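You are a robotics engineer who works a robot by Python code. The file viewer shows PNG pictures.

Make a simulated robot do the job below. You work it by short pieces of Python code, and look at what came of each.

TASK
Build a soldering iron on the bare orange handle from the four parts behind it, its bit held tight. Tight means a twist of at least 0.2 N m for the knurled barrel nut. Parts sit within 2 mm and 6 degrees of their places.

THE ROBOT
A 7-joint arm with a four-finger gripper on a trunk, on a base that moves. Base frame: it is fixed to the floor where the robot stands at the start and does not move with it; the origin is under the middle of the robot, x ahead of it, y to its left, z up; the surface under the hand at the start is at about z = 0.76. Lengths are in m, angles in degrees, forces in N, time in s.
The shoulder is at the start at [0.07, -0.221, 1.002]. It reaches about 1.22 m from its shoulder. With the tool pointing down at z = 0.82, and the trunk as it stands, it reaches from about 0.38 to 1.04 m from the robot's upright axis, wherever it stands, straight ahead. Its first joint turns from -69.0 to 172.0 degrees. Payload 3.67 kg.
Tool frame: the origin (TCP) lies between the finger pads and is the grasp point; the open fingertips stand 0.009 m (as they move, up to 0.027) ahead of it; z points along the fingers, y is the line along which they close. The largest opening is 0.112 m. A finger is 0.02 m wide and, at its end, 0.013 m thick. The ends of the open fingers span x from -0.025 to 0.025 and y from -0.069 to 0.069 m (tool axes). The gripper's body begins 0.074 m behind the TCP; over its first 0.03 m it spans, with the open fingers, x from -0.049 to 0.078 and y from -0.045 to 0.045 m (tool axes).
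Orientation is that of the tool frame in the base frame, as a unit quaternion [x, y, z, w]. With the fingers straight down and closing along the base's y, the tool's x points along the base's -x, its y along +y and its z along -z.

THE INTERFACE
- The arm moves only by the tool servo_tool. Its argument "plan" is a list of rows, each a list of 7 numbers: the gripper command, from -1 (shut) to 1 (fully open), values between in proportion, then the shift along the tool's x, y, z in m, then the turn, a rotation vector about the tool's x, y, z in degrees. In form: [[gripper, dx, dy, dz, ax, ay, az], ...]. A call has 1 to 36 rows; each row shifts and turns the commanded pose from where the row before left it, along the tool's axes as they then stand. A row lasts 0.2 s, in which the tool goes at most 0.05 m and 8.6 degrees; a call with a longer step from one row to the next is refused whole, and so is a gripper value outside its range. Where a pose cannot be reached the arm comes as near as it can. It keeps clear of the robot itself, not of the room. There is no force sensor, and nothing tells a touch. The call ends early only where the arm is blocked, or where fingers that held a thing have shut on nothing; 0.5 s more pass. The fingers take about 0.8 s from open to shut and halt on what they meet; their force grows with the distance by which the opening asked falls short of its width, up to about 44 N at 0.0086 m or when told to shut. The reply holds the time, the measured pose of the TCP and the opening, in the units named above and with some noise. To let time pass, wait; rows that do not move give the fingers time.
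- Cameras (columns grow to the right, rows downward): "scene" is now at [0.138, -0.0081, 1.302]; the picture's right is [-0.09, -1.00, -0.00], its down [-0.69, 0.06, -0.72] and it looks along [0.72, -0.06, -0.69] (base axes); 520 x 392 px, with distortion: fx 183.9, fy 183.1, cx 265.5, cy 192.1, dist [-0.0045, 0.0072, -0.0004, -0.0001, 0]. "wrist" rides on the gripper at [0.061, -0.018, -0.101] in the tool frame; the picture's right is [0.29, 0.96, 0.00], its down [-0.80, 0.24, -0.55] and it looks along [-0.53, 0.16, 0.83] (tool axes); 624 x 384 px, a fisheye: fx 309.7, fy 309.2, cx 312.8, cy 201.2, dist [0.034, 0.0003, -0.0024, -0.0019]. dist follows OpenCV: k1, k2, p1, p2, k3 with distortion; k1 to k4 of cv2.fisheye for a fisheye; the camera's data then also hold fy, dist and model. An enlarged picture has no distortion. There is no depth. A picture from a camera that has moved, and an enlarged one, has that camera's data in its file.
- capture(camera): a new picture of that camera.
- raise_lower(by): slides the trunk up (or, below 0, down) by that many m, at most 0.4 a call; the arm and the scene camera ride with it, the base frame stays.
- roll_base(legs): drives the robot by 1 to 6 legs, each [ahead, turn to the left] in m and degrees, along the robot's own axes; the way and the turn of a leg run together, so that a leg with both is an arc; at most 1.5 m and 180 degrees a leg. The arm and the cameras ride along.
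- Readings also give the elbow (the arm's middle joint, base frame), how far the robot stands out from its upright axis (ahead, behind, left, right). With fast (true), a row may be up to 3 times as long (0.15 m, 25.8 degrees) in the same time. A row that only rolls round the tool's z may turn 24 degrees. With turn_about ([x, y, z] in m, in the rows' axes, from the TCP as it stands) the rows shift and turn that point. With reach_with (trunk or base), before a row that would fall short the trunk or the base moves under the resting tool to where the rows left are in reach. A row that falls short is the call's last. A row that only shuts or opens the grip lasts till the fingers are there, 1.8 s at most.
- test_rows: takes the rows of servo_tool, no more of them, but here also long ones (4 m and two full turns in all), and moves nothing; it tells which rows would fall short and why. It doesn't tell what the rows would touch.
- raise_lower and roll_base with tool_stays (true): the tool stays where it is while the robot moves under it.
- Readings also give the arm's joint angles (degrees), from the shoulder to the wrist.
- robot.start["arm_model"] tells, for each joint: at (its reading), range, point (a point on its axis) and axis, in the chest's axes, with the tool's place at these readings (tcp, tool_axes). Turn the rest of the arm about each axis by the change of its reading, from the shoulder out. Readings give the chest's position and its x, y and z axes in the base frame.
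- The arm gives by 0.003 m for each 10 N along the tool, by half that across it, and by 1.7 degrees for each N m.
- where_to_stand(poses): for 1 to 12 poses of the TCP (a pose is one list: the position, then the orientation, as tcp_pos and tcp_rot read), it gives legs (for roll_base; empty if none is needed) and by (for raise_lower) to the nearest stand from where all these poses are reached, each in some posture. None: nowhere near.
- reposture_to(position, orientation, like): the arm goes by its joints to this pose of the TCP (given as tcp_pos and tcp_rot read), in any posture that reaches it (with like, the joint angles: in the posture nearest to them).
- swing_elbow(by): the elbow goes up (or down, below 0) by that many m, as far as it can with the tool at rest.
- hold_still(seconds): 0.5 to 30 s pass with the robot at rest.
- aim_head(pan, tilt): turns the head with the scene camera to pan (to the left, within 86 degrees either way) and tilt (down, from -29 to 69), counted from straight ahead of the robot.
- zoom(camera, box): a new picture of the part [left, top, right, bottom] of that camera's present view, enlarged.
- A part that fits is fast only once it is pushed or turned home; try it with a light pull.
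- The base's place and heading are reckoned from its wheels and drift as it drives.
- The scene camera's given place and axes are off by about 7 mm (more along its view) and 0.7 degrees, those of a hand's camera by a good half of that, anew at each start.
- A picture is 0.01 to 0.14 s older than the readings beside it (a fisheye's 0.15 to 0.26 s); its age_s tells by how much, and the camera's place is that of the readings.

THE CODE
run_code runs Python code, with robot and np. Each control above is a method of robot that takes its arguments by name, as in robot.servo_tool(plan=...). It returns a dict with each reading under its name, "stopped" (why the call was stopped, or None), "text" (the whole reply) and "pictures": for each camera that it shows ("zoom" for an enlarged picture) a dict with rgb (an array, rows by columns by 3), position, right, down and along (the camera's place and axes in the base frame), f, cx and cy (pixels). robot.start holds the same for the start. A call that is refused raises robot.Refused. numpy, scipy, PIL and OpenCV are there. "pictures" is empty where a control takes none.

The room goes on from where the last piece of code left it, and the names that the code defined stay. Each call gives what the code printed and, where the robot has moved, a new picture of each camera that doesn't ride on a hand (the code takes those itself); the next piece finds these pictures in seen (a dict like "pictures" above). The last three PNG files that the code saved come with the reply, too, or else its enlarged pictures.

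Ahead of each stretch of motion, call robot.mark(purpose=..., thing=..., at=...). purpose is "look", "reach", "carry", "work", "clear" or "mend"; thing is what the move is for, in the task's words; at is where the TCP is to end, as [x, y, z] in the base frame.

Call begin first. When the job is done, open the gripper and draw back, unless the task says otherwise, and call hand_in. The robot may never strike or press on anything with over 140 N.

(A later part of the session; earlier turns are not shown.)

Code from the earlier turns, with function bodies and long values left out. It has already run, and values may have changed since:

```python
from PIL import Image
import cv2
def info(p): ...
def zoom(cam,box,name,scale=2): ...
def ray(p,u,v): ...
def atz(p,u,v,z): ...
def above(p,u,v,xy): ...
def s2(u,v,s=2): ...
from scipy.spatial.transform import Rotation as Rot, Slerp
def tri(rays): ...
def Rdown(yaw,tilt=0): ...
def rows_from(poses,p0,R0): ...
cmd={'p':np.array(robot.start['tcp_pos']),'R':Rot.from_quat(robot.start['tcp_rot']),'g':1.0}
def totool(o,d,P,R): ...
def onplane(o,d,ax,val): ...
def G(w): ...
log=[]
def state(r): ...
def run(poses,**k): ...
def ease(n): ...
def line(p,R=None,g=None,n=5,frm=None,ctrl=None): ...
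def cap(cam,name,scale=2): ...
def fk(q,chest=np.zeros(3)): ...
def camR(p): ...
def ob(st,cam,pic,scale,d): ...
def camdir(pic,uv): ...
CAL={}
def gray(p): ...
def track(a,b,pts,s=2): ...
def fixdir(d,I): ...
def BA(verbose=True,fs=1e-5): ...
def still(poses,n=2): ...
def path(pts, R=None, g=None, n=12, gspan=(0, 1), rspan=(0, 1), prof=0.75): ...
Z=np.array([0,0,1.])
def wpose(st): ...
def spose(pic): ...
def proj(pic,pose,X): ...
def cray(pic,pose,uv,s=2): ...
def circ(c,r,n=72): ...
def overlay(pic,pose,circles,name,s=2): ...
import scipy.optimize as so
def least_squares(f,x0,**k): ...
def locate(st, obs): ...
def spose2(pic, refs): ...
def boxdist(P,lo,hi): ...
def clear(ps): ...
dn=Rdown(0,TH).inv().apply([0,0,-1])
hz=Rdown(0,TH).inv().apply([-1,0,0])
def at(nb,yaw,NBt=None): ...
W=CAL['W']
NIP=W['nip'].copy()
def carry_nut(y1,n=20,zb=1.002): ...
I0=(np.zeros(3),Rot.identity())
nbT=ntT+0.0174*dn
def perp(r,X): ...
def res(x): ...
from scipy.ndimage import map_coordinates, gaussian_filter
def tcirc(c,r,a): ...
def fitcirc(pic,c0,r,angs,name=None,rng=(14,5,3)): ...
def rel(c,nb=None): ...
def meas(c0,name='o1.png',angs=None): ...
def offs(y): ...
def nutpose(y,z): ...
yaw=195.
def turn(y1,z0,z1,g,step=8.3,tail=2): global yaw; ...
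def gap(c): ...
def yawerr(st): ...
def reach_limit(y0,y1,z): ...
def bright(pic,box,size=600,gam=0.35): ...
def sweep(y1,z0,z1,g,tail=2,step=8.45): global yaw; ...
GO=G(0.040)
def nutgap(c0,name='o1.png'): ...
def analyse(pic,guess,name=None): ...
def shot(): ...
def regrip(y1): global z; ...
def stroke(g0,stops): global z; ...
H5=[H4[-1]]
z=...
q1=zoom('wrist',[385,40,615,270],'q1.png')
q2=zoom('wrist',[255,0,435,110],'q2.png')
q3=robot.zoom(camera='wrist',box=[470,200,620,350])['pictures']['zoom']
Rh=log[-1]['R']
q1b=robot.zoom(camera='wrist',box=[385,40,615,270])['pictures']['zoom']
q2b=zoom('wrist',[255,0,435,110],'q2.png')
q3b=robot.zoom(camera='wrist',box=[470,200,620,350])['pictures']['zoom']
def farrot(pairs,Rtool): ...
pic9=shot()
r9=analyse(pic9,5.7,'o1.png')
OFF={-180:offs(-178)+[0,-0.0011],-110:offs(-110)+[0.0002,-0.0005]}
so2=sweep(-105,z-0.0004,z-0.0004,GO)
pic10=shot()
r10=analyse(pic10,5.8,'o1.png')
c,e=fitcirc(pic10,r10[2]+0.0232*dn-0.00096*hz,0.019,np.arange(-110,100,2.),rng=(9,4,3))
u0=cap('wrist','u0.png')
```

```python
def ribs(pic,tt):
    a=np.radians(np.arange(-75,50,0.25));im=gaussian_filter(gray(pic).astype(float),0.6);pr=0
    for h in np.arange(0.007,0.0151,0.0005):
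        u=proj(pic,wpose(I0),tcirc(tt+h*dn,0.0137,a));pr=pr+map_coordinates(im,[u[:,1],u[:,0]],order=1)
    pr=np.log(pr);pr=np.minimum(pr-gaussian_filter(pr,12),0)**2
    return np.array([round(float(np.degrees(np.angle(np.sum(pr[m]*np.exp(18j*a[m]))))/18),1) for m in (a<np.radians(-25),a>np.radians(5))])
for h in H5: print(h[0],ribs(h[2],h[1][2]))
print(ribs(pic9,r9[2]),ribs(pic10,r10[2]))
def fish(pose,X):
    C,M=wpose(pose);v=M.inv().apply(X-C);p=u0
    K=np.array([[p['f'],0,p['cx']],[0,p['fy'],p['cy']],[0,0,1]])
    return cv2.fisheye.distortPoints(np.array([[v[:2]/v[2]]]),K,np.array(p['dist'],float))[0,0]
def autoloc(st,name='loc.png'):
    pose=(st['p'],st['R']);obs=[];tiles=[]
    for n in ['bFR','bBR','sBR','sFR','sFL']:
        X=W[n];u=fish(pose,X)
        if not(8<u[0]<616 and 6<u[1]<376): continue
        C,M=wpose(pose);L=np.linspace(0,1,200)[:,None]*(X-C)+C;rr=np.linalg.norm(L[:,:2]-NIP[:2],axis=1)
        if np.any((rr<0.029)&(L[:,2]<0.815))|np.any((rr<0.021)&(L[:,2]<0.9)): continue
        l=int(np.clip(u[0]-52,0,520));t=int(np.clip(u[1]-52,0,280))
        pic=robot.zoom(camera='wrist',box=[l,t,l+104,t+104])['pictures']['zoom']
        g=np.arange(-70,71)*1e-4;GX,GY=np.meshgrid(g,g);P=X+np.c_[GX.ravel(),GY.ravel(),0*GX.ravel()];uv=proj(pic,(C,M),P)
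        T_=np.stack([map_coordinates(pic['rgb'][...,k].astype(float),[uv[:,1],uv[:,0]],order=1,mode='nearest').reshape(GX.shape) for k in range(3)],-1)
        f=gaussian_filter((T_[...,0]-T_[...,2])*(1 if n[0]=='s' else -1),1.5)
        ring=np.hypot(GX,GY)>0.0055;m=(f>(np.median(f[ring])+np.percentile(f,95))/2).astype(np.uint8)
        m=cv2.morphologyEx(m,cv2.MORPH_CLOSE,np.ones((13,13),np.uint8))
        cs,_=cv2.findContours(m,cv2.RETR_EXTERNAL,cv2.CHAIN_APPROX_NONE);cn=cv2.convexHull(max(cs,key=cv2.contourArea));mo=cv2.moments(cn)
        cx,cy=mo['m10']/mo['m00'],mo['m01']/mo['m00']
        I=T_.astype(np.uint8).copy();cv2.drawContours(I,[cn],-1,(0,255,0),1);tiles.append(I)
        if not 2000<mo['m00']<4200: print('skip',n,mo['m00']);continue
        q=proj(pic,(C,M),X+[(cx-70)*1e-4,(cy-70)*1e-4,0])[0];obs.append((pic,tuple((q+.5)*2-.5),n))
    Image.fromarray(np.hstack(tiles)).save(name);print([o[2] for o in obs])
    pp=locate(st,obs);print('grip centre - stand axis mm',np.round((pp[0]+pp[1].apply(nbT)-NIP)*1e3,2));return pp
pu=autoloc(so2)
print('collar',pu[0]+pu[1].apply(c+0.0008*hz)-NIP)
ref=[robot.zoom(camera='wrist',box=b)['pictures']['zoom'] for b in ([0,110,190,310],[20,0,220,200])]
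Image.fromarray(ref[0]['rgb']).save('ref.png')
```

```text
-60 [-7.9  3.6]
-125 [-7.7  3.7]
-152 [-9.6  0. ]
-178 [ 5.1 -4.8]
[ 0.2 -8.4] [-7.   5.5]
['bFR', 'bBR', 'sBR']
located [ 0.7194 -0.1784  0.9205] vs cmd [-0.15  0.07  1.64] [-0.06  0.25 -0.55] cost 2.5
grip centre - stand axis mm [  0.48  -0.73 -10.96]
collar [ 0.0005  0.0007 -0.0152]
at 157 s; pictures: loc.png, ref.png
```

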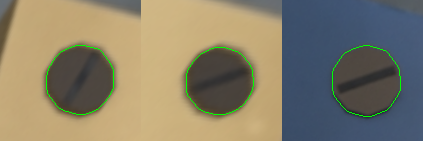

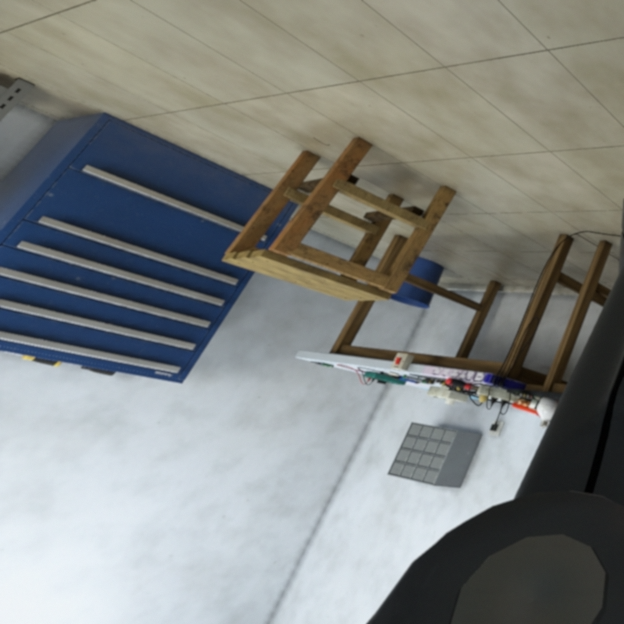

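```python
OFF={-180:np.array([0.0005,-0.0005]),-105:np.array([0.0006,0.0001])}
z=z-0.0004
robot.mark(purpose='work',thing='knurled barrel nut',at=nutpose(-135,z)[0].tolist())
sg=run(still([(G(0.032),*nutpose(yaw,z)),(-1,*nutpose(yaw,z))],2))
pic=shot();r=analyse(pic,5.8);print('ribs',ribs(pic,r[2]));autoloc(sg)
def tighten(y1):
    global z
    dz=0.0015*(yaw-y1)/360
    st=sweep(y1,z,z-dz,-1,step=5);z-=dz
    pic=shot();r=analyse(pic,5.8,'o1.png');print('ribs',ribs(pic,r[2]));pp=autoloc(st);return st,pic,r,pp
T1=tighten(-120)
```

```text
t 158.6 stopped None tcp [ 0.7197 -0.177   0.9207] err mm [0.3 0.7 1.9] rot err [-0.01  0.36 -0.62] open 0.0277 q [146.2, -12.6, 6.9, 98.1, -26.4, -66.6, 132.3] chest [0.0023, -0.0002, 1.0021]
nut [ 0.   -0.08 -1.12] gap 6.03 fit 0.29 0.28 rib phase [6.9, 8.2]
ribs [-5.8  5. ]
['bFR', 'bBR', 'sBR']
located [ 0.7193 -0.1773  0.921 ] vs cmd [-0.1   0.32  2.19] [-0.03  0.33 -0.67] cost 0.8
grip centre - stand axis mm [  0.33   0.39 -10.41]
t 159.9 stopped None tcp [ 0.719  -0.1762  0.9201] err mm [0.6 1.2 1.3] rot err [0.15 0.11 0.49] open 0.027 q [144.0, -12.5, 4.8, 94.2, -19.9, -73.0, 139.3] chest [-0.0001, 0.0003, 1.0011]
nut [ 0.   -0.05 -0.99] gap 5.94 fit 0.31 0.29 rib phase [1.5, 1.5]
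ribs [ 7.5 -2. ]
['bFR', 'bBR', 'sBR']
located [ 0.7181 -0.1769  0.9207] vs cmd [-0.35  0.46  1.92] [0.11 0.17 0.53] cost 2.2
grip centre - stand axis mm [  0.09   0.53 -10.73]
at 160 s; pictures: scene, o1.png, loc.png
```

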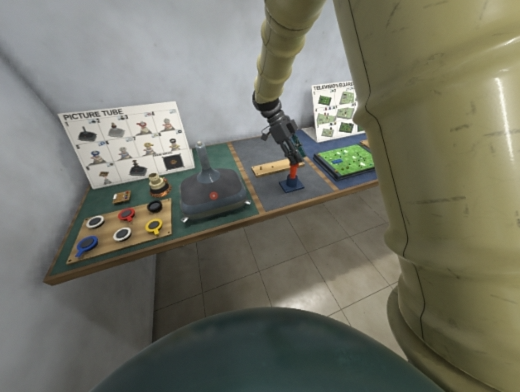

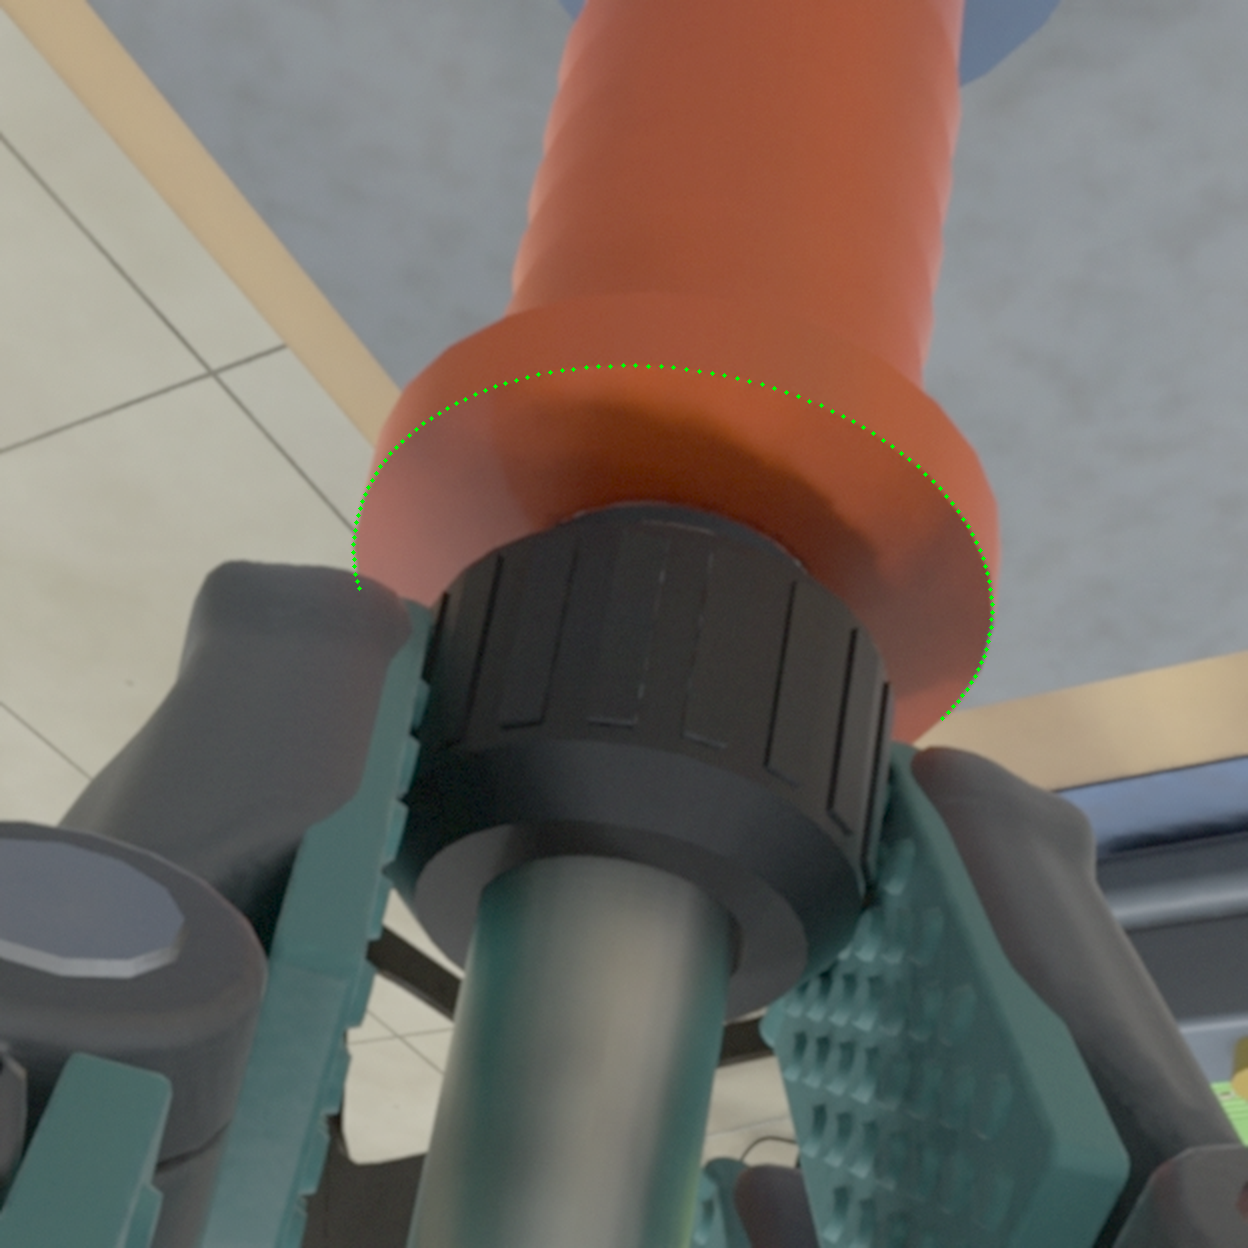

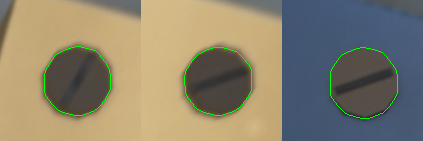

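```python
bx=([0,110,190,310],[20,0,220,200])
refA=[robot.zoom(camera='wrist',box=b)['pictures']['zoom'] for b in bx]
Rh=log[-1]['R']
pend=cmd['p']+cmd['R'].apply([0,0,-0.13])+0.07*Z
robot.mark(purpose='clear',thing='knurled barrel nut',at=pend.tolist())
sr=run([(G(0.05),cmd['p'],cmd['R'])]*3)
refB=[robot.zoom(camera='wrist',box=b)['pictures']['zoom'] for b in bx]
print('hand turned on release',farrot([(refA[0],refB[0],(5,5,480,450)),(refA[1],refB[1],(5,5,480,600))],Rh))
pr_=autoloc(sr)
picF=shot();rF=analyse(picF,5.8,'o1.png');print('ribs',ribs(picF,rF[2]))
f1=zoom('wrist',[215,234,365,384],'f1.png')
ps_out=path([cmd['p']+cmd['R'].apply([0,0,-0.11]),pend],None,G(0.07),n=8,prof=0.8)
print(clear(ps_out));print(robot.test_rows(plan=rows_from(ps_out,cmd['p'],cmd['R']))['text'])
```

```text
t 160.9 stopped None tcp [ 0.7192 -0.1765  0.9199] err mm [0.8 0.9 1.1] rot err [ 0.14  0.07 -0.46] open 0.0502 q [143.8, -12.5, 4.6, 93.9, -19.4, -73.4, 139.8] chest [-0.0001, 0.0003, 1.0011]
hand turned on release (array([-0.1149, -0.0752, -1.101 ]), 120, np.float64(0.2663751028710304))
['bFR', 'bBR', 'sBR']
located [ 0.7182 -0.1774  0.9201] vs cmd [-0.23  0.02  1.35] [ 0.1   0.13 -0.52] cost 2.2
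grip centre - stand axis mm [  0.3    0.04 -11.31]
nut [ 0.   -0.3  -1.26] gap 6.1 fit 0.4 0.27 rib phase [-1.7, -1.1]
ribs [ 4.7 -4.6]
[[ 18.  70.  11.  10.]
 [ 40.  84.  20.  19.]
 [ 69. 103.  22.  21.]
 [103. 129.  28.  27.]
 [137. 157.  47.  47.]
 [165. 181.  72.  72.]
 [185. 199.  91.  90.]
 [195. 208. 100.  99.]]
every row is in reach
at 161 s; pictures: scene, loc.png, o1.png, f1.png
```

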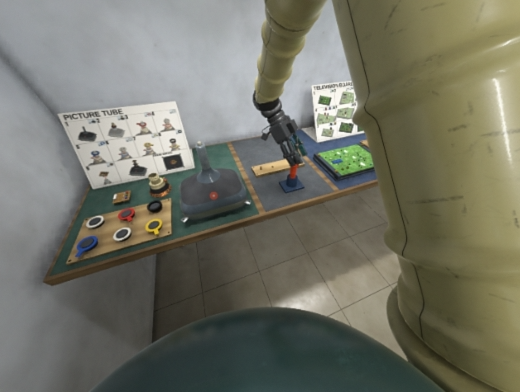

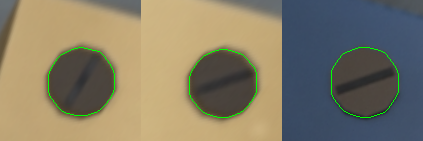

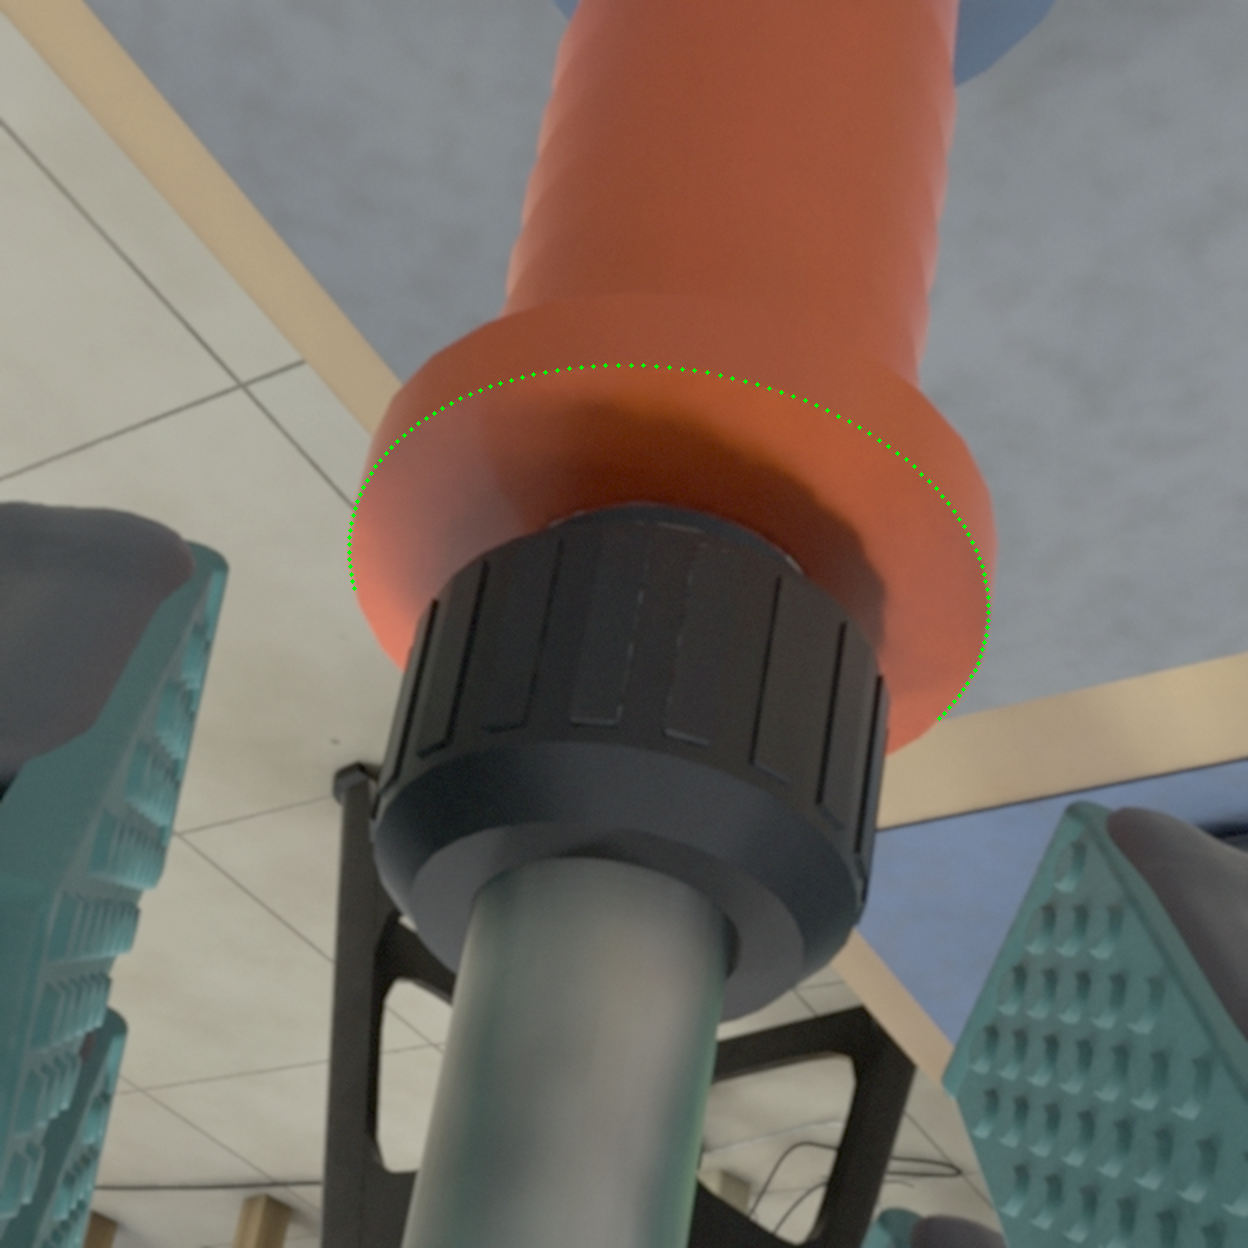

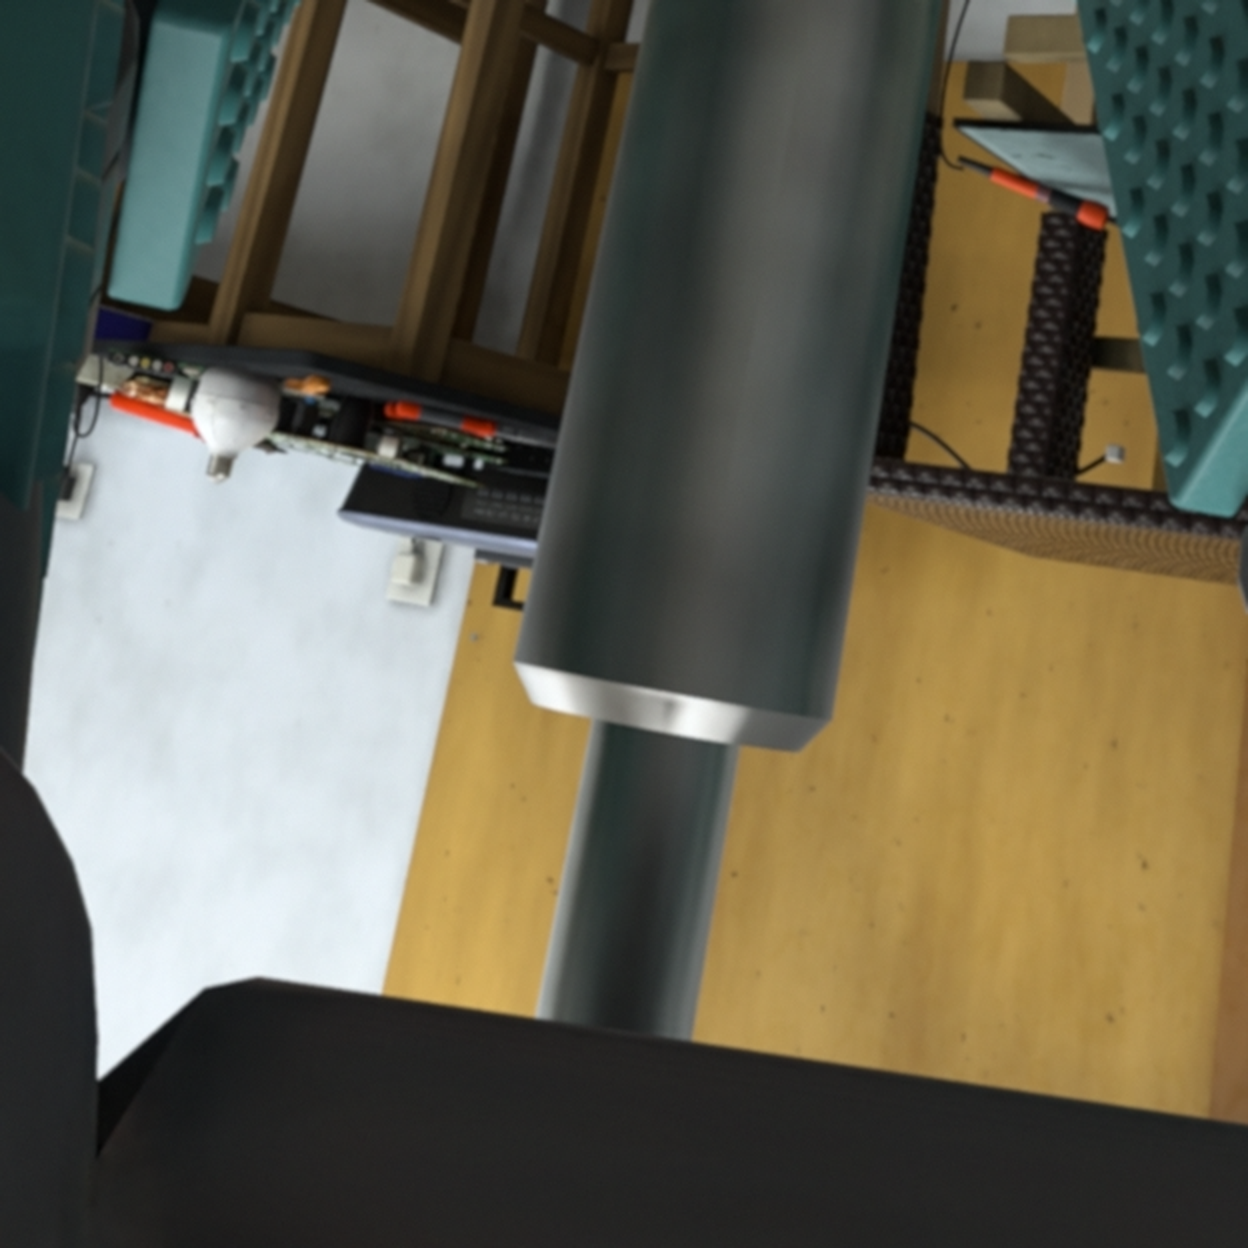

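```python
robot.mark(purpose='clear',thing='soldering iron',at=pend.tolist())
ps_out=path([cmd['p']+cmd['R'].apply([0,0,-0.11]),pend],None,1.0,n=8,prof=0.8)
sf=run(still(ps_out,2))
f2=zoom('scene',[250,132,334,195],'f2.png')
f3=zoom('wrist',[250,0,400,150],'f3.png')
f4=zoom('scene',[60,60,380,260],'f4.png')
```

```text
t 163.0 stopped None tcp [ 0.7552 -0.1119  1.0971] err mm [-0.5  0.9  1.8] rot err [ 0.19 -0.15 -0.3 ] open 0.1116 q [148.0, -11.3, 10.6, 77.2, -20.5, -94.5, 137.5] chest [0.0009, 0.0, 1.0013]
at 163 s; pictures: scene, f2.png, f3.png, f4.png
```

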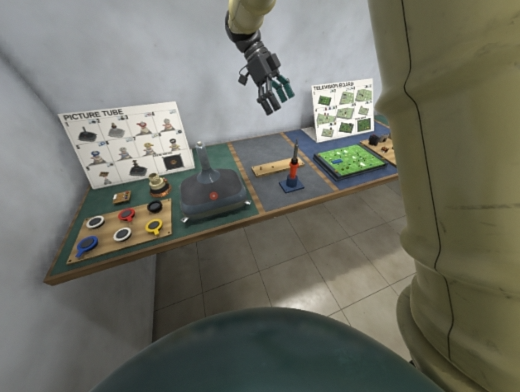

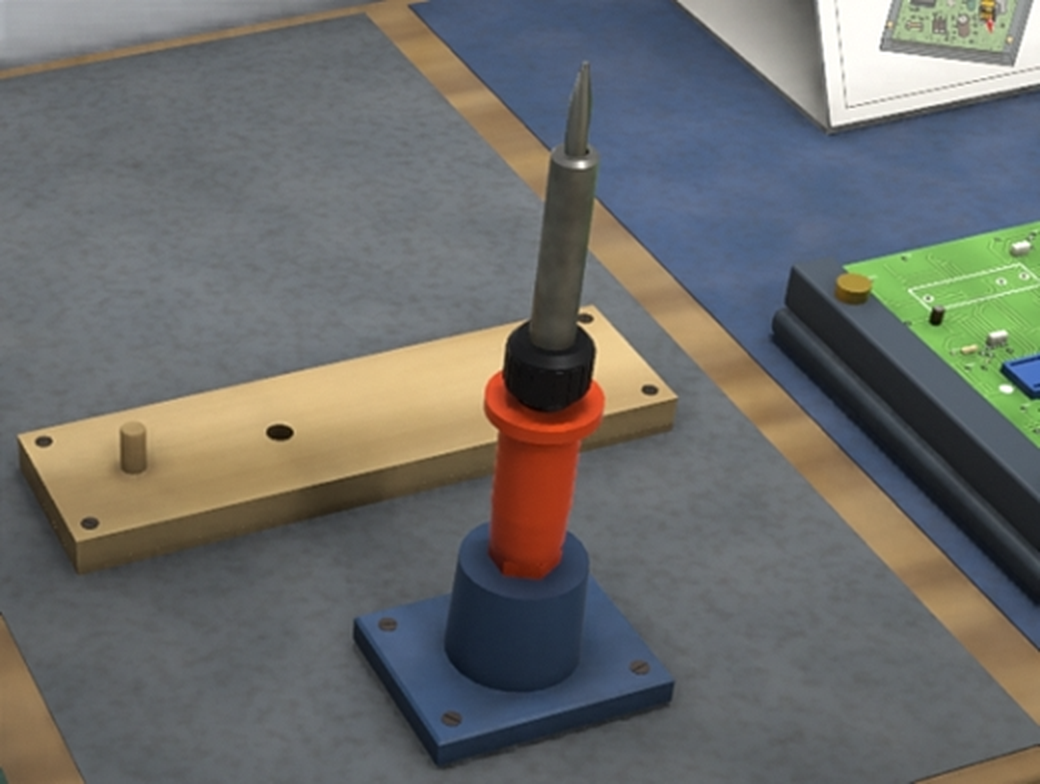

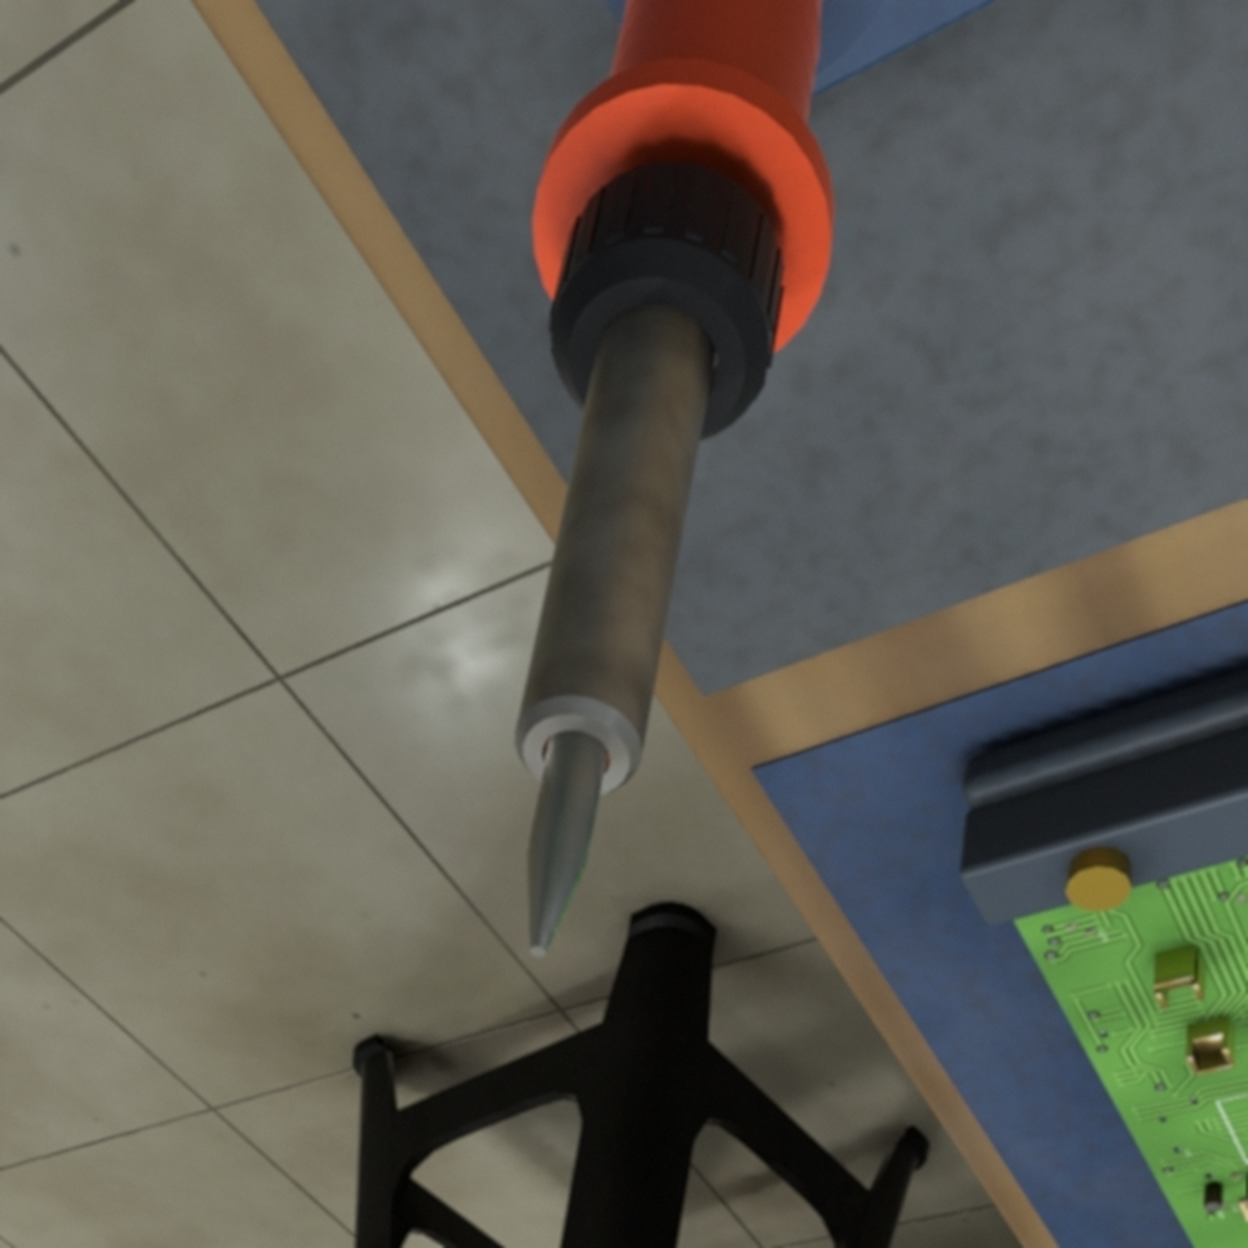

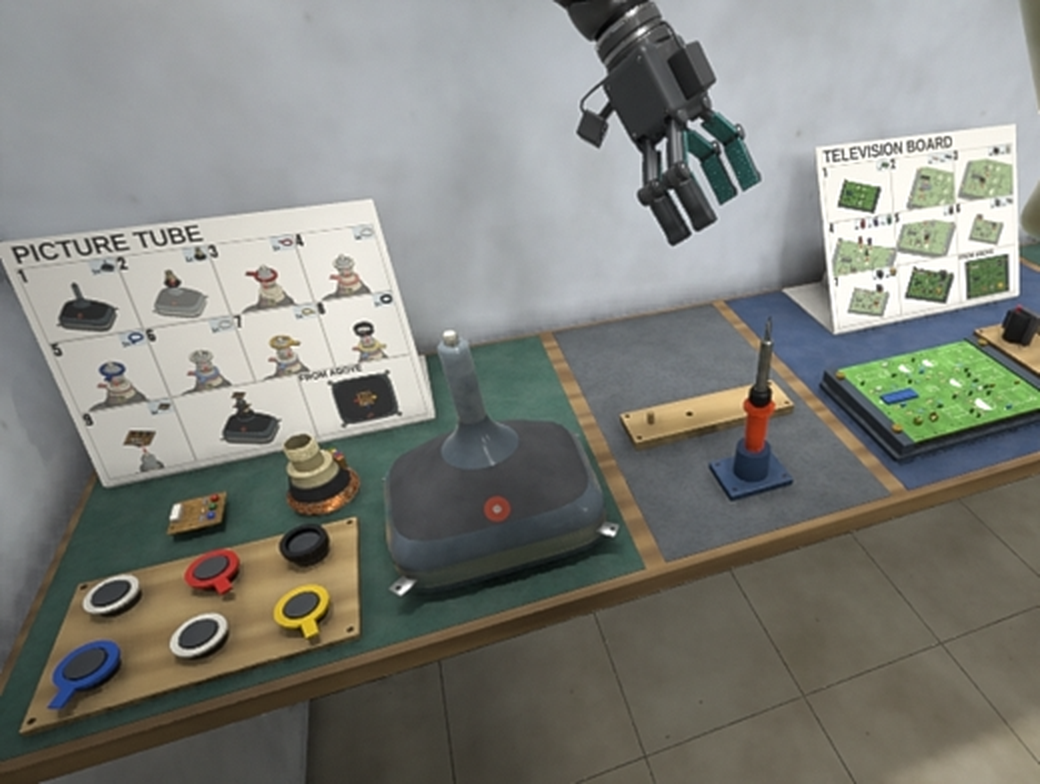

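```python
sp=spose2(f2,[('bFR',(649,390)),('sFR',(639,667)),('sFL',(451,719)),('sBL',(387,624))])
wp=wpose((sf['p'],sf['R']))
for n,a,b in [('tip',(586,63),(538,951)),('sleeve top',(575,152),(577,758))]:
    x,e=tri([cray(f2,sp,a),cray(f3,wp,b)]);print(n,'from the neck top, mm',np.round((x-NIP)*1e3,1),e)
```

```text
tip from the neck top, mm [-0.   0.6 98.5] [0.0004, 0.0004]
sleeve top from the neck top, mm [-0.2  0.4 70.9] [0.0003, 0.0003]
at 163 s; pictures: none, as the robot has not moved
```

Request:
hand_in()

```text
Handed in.
```

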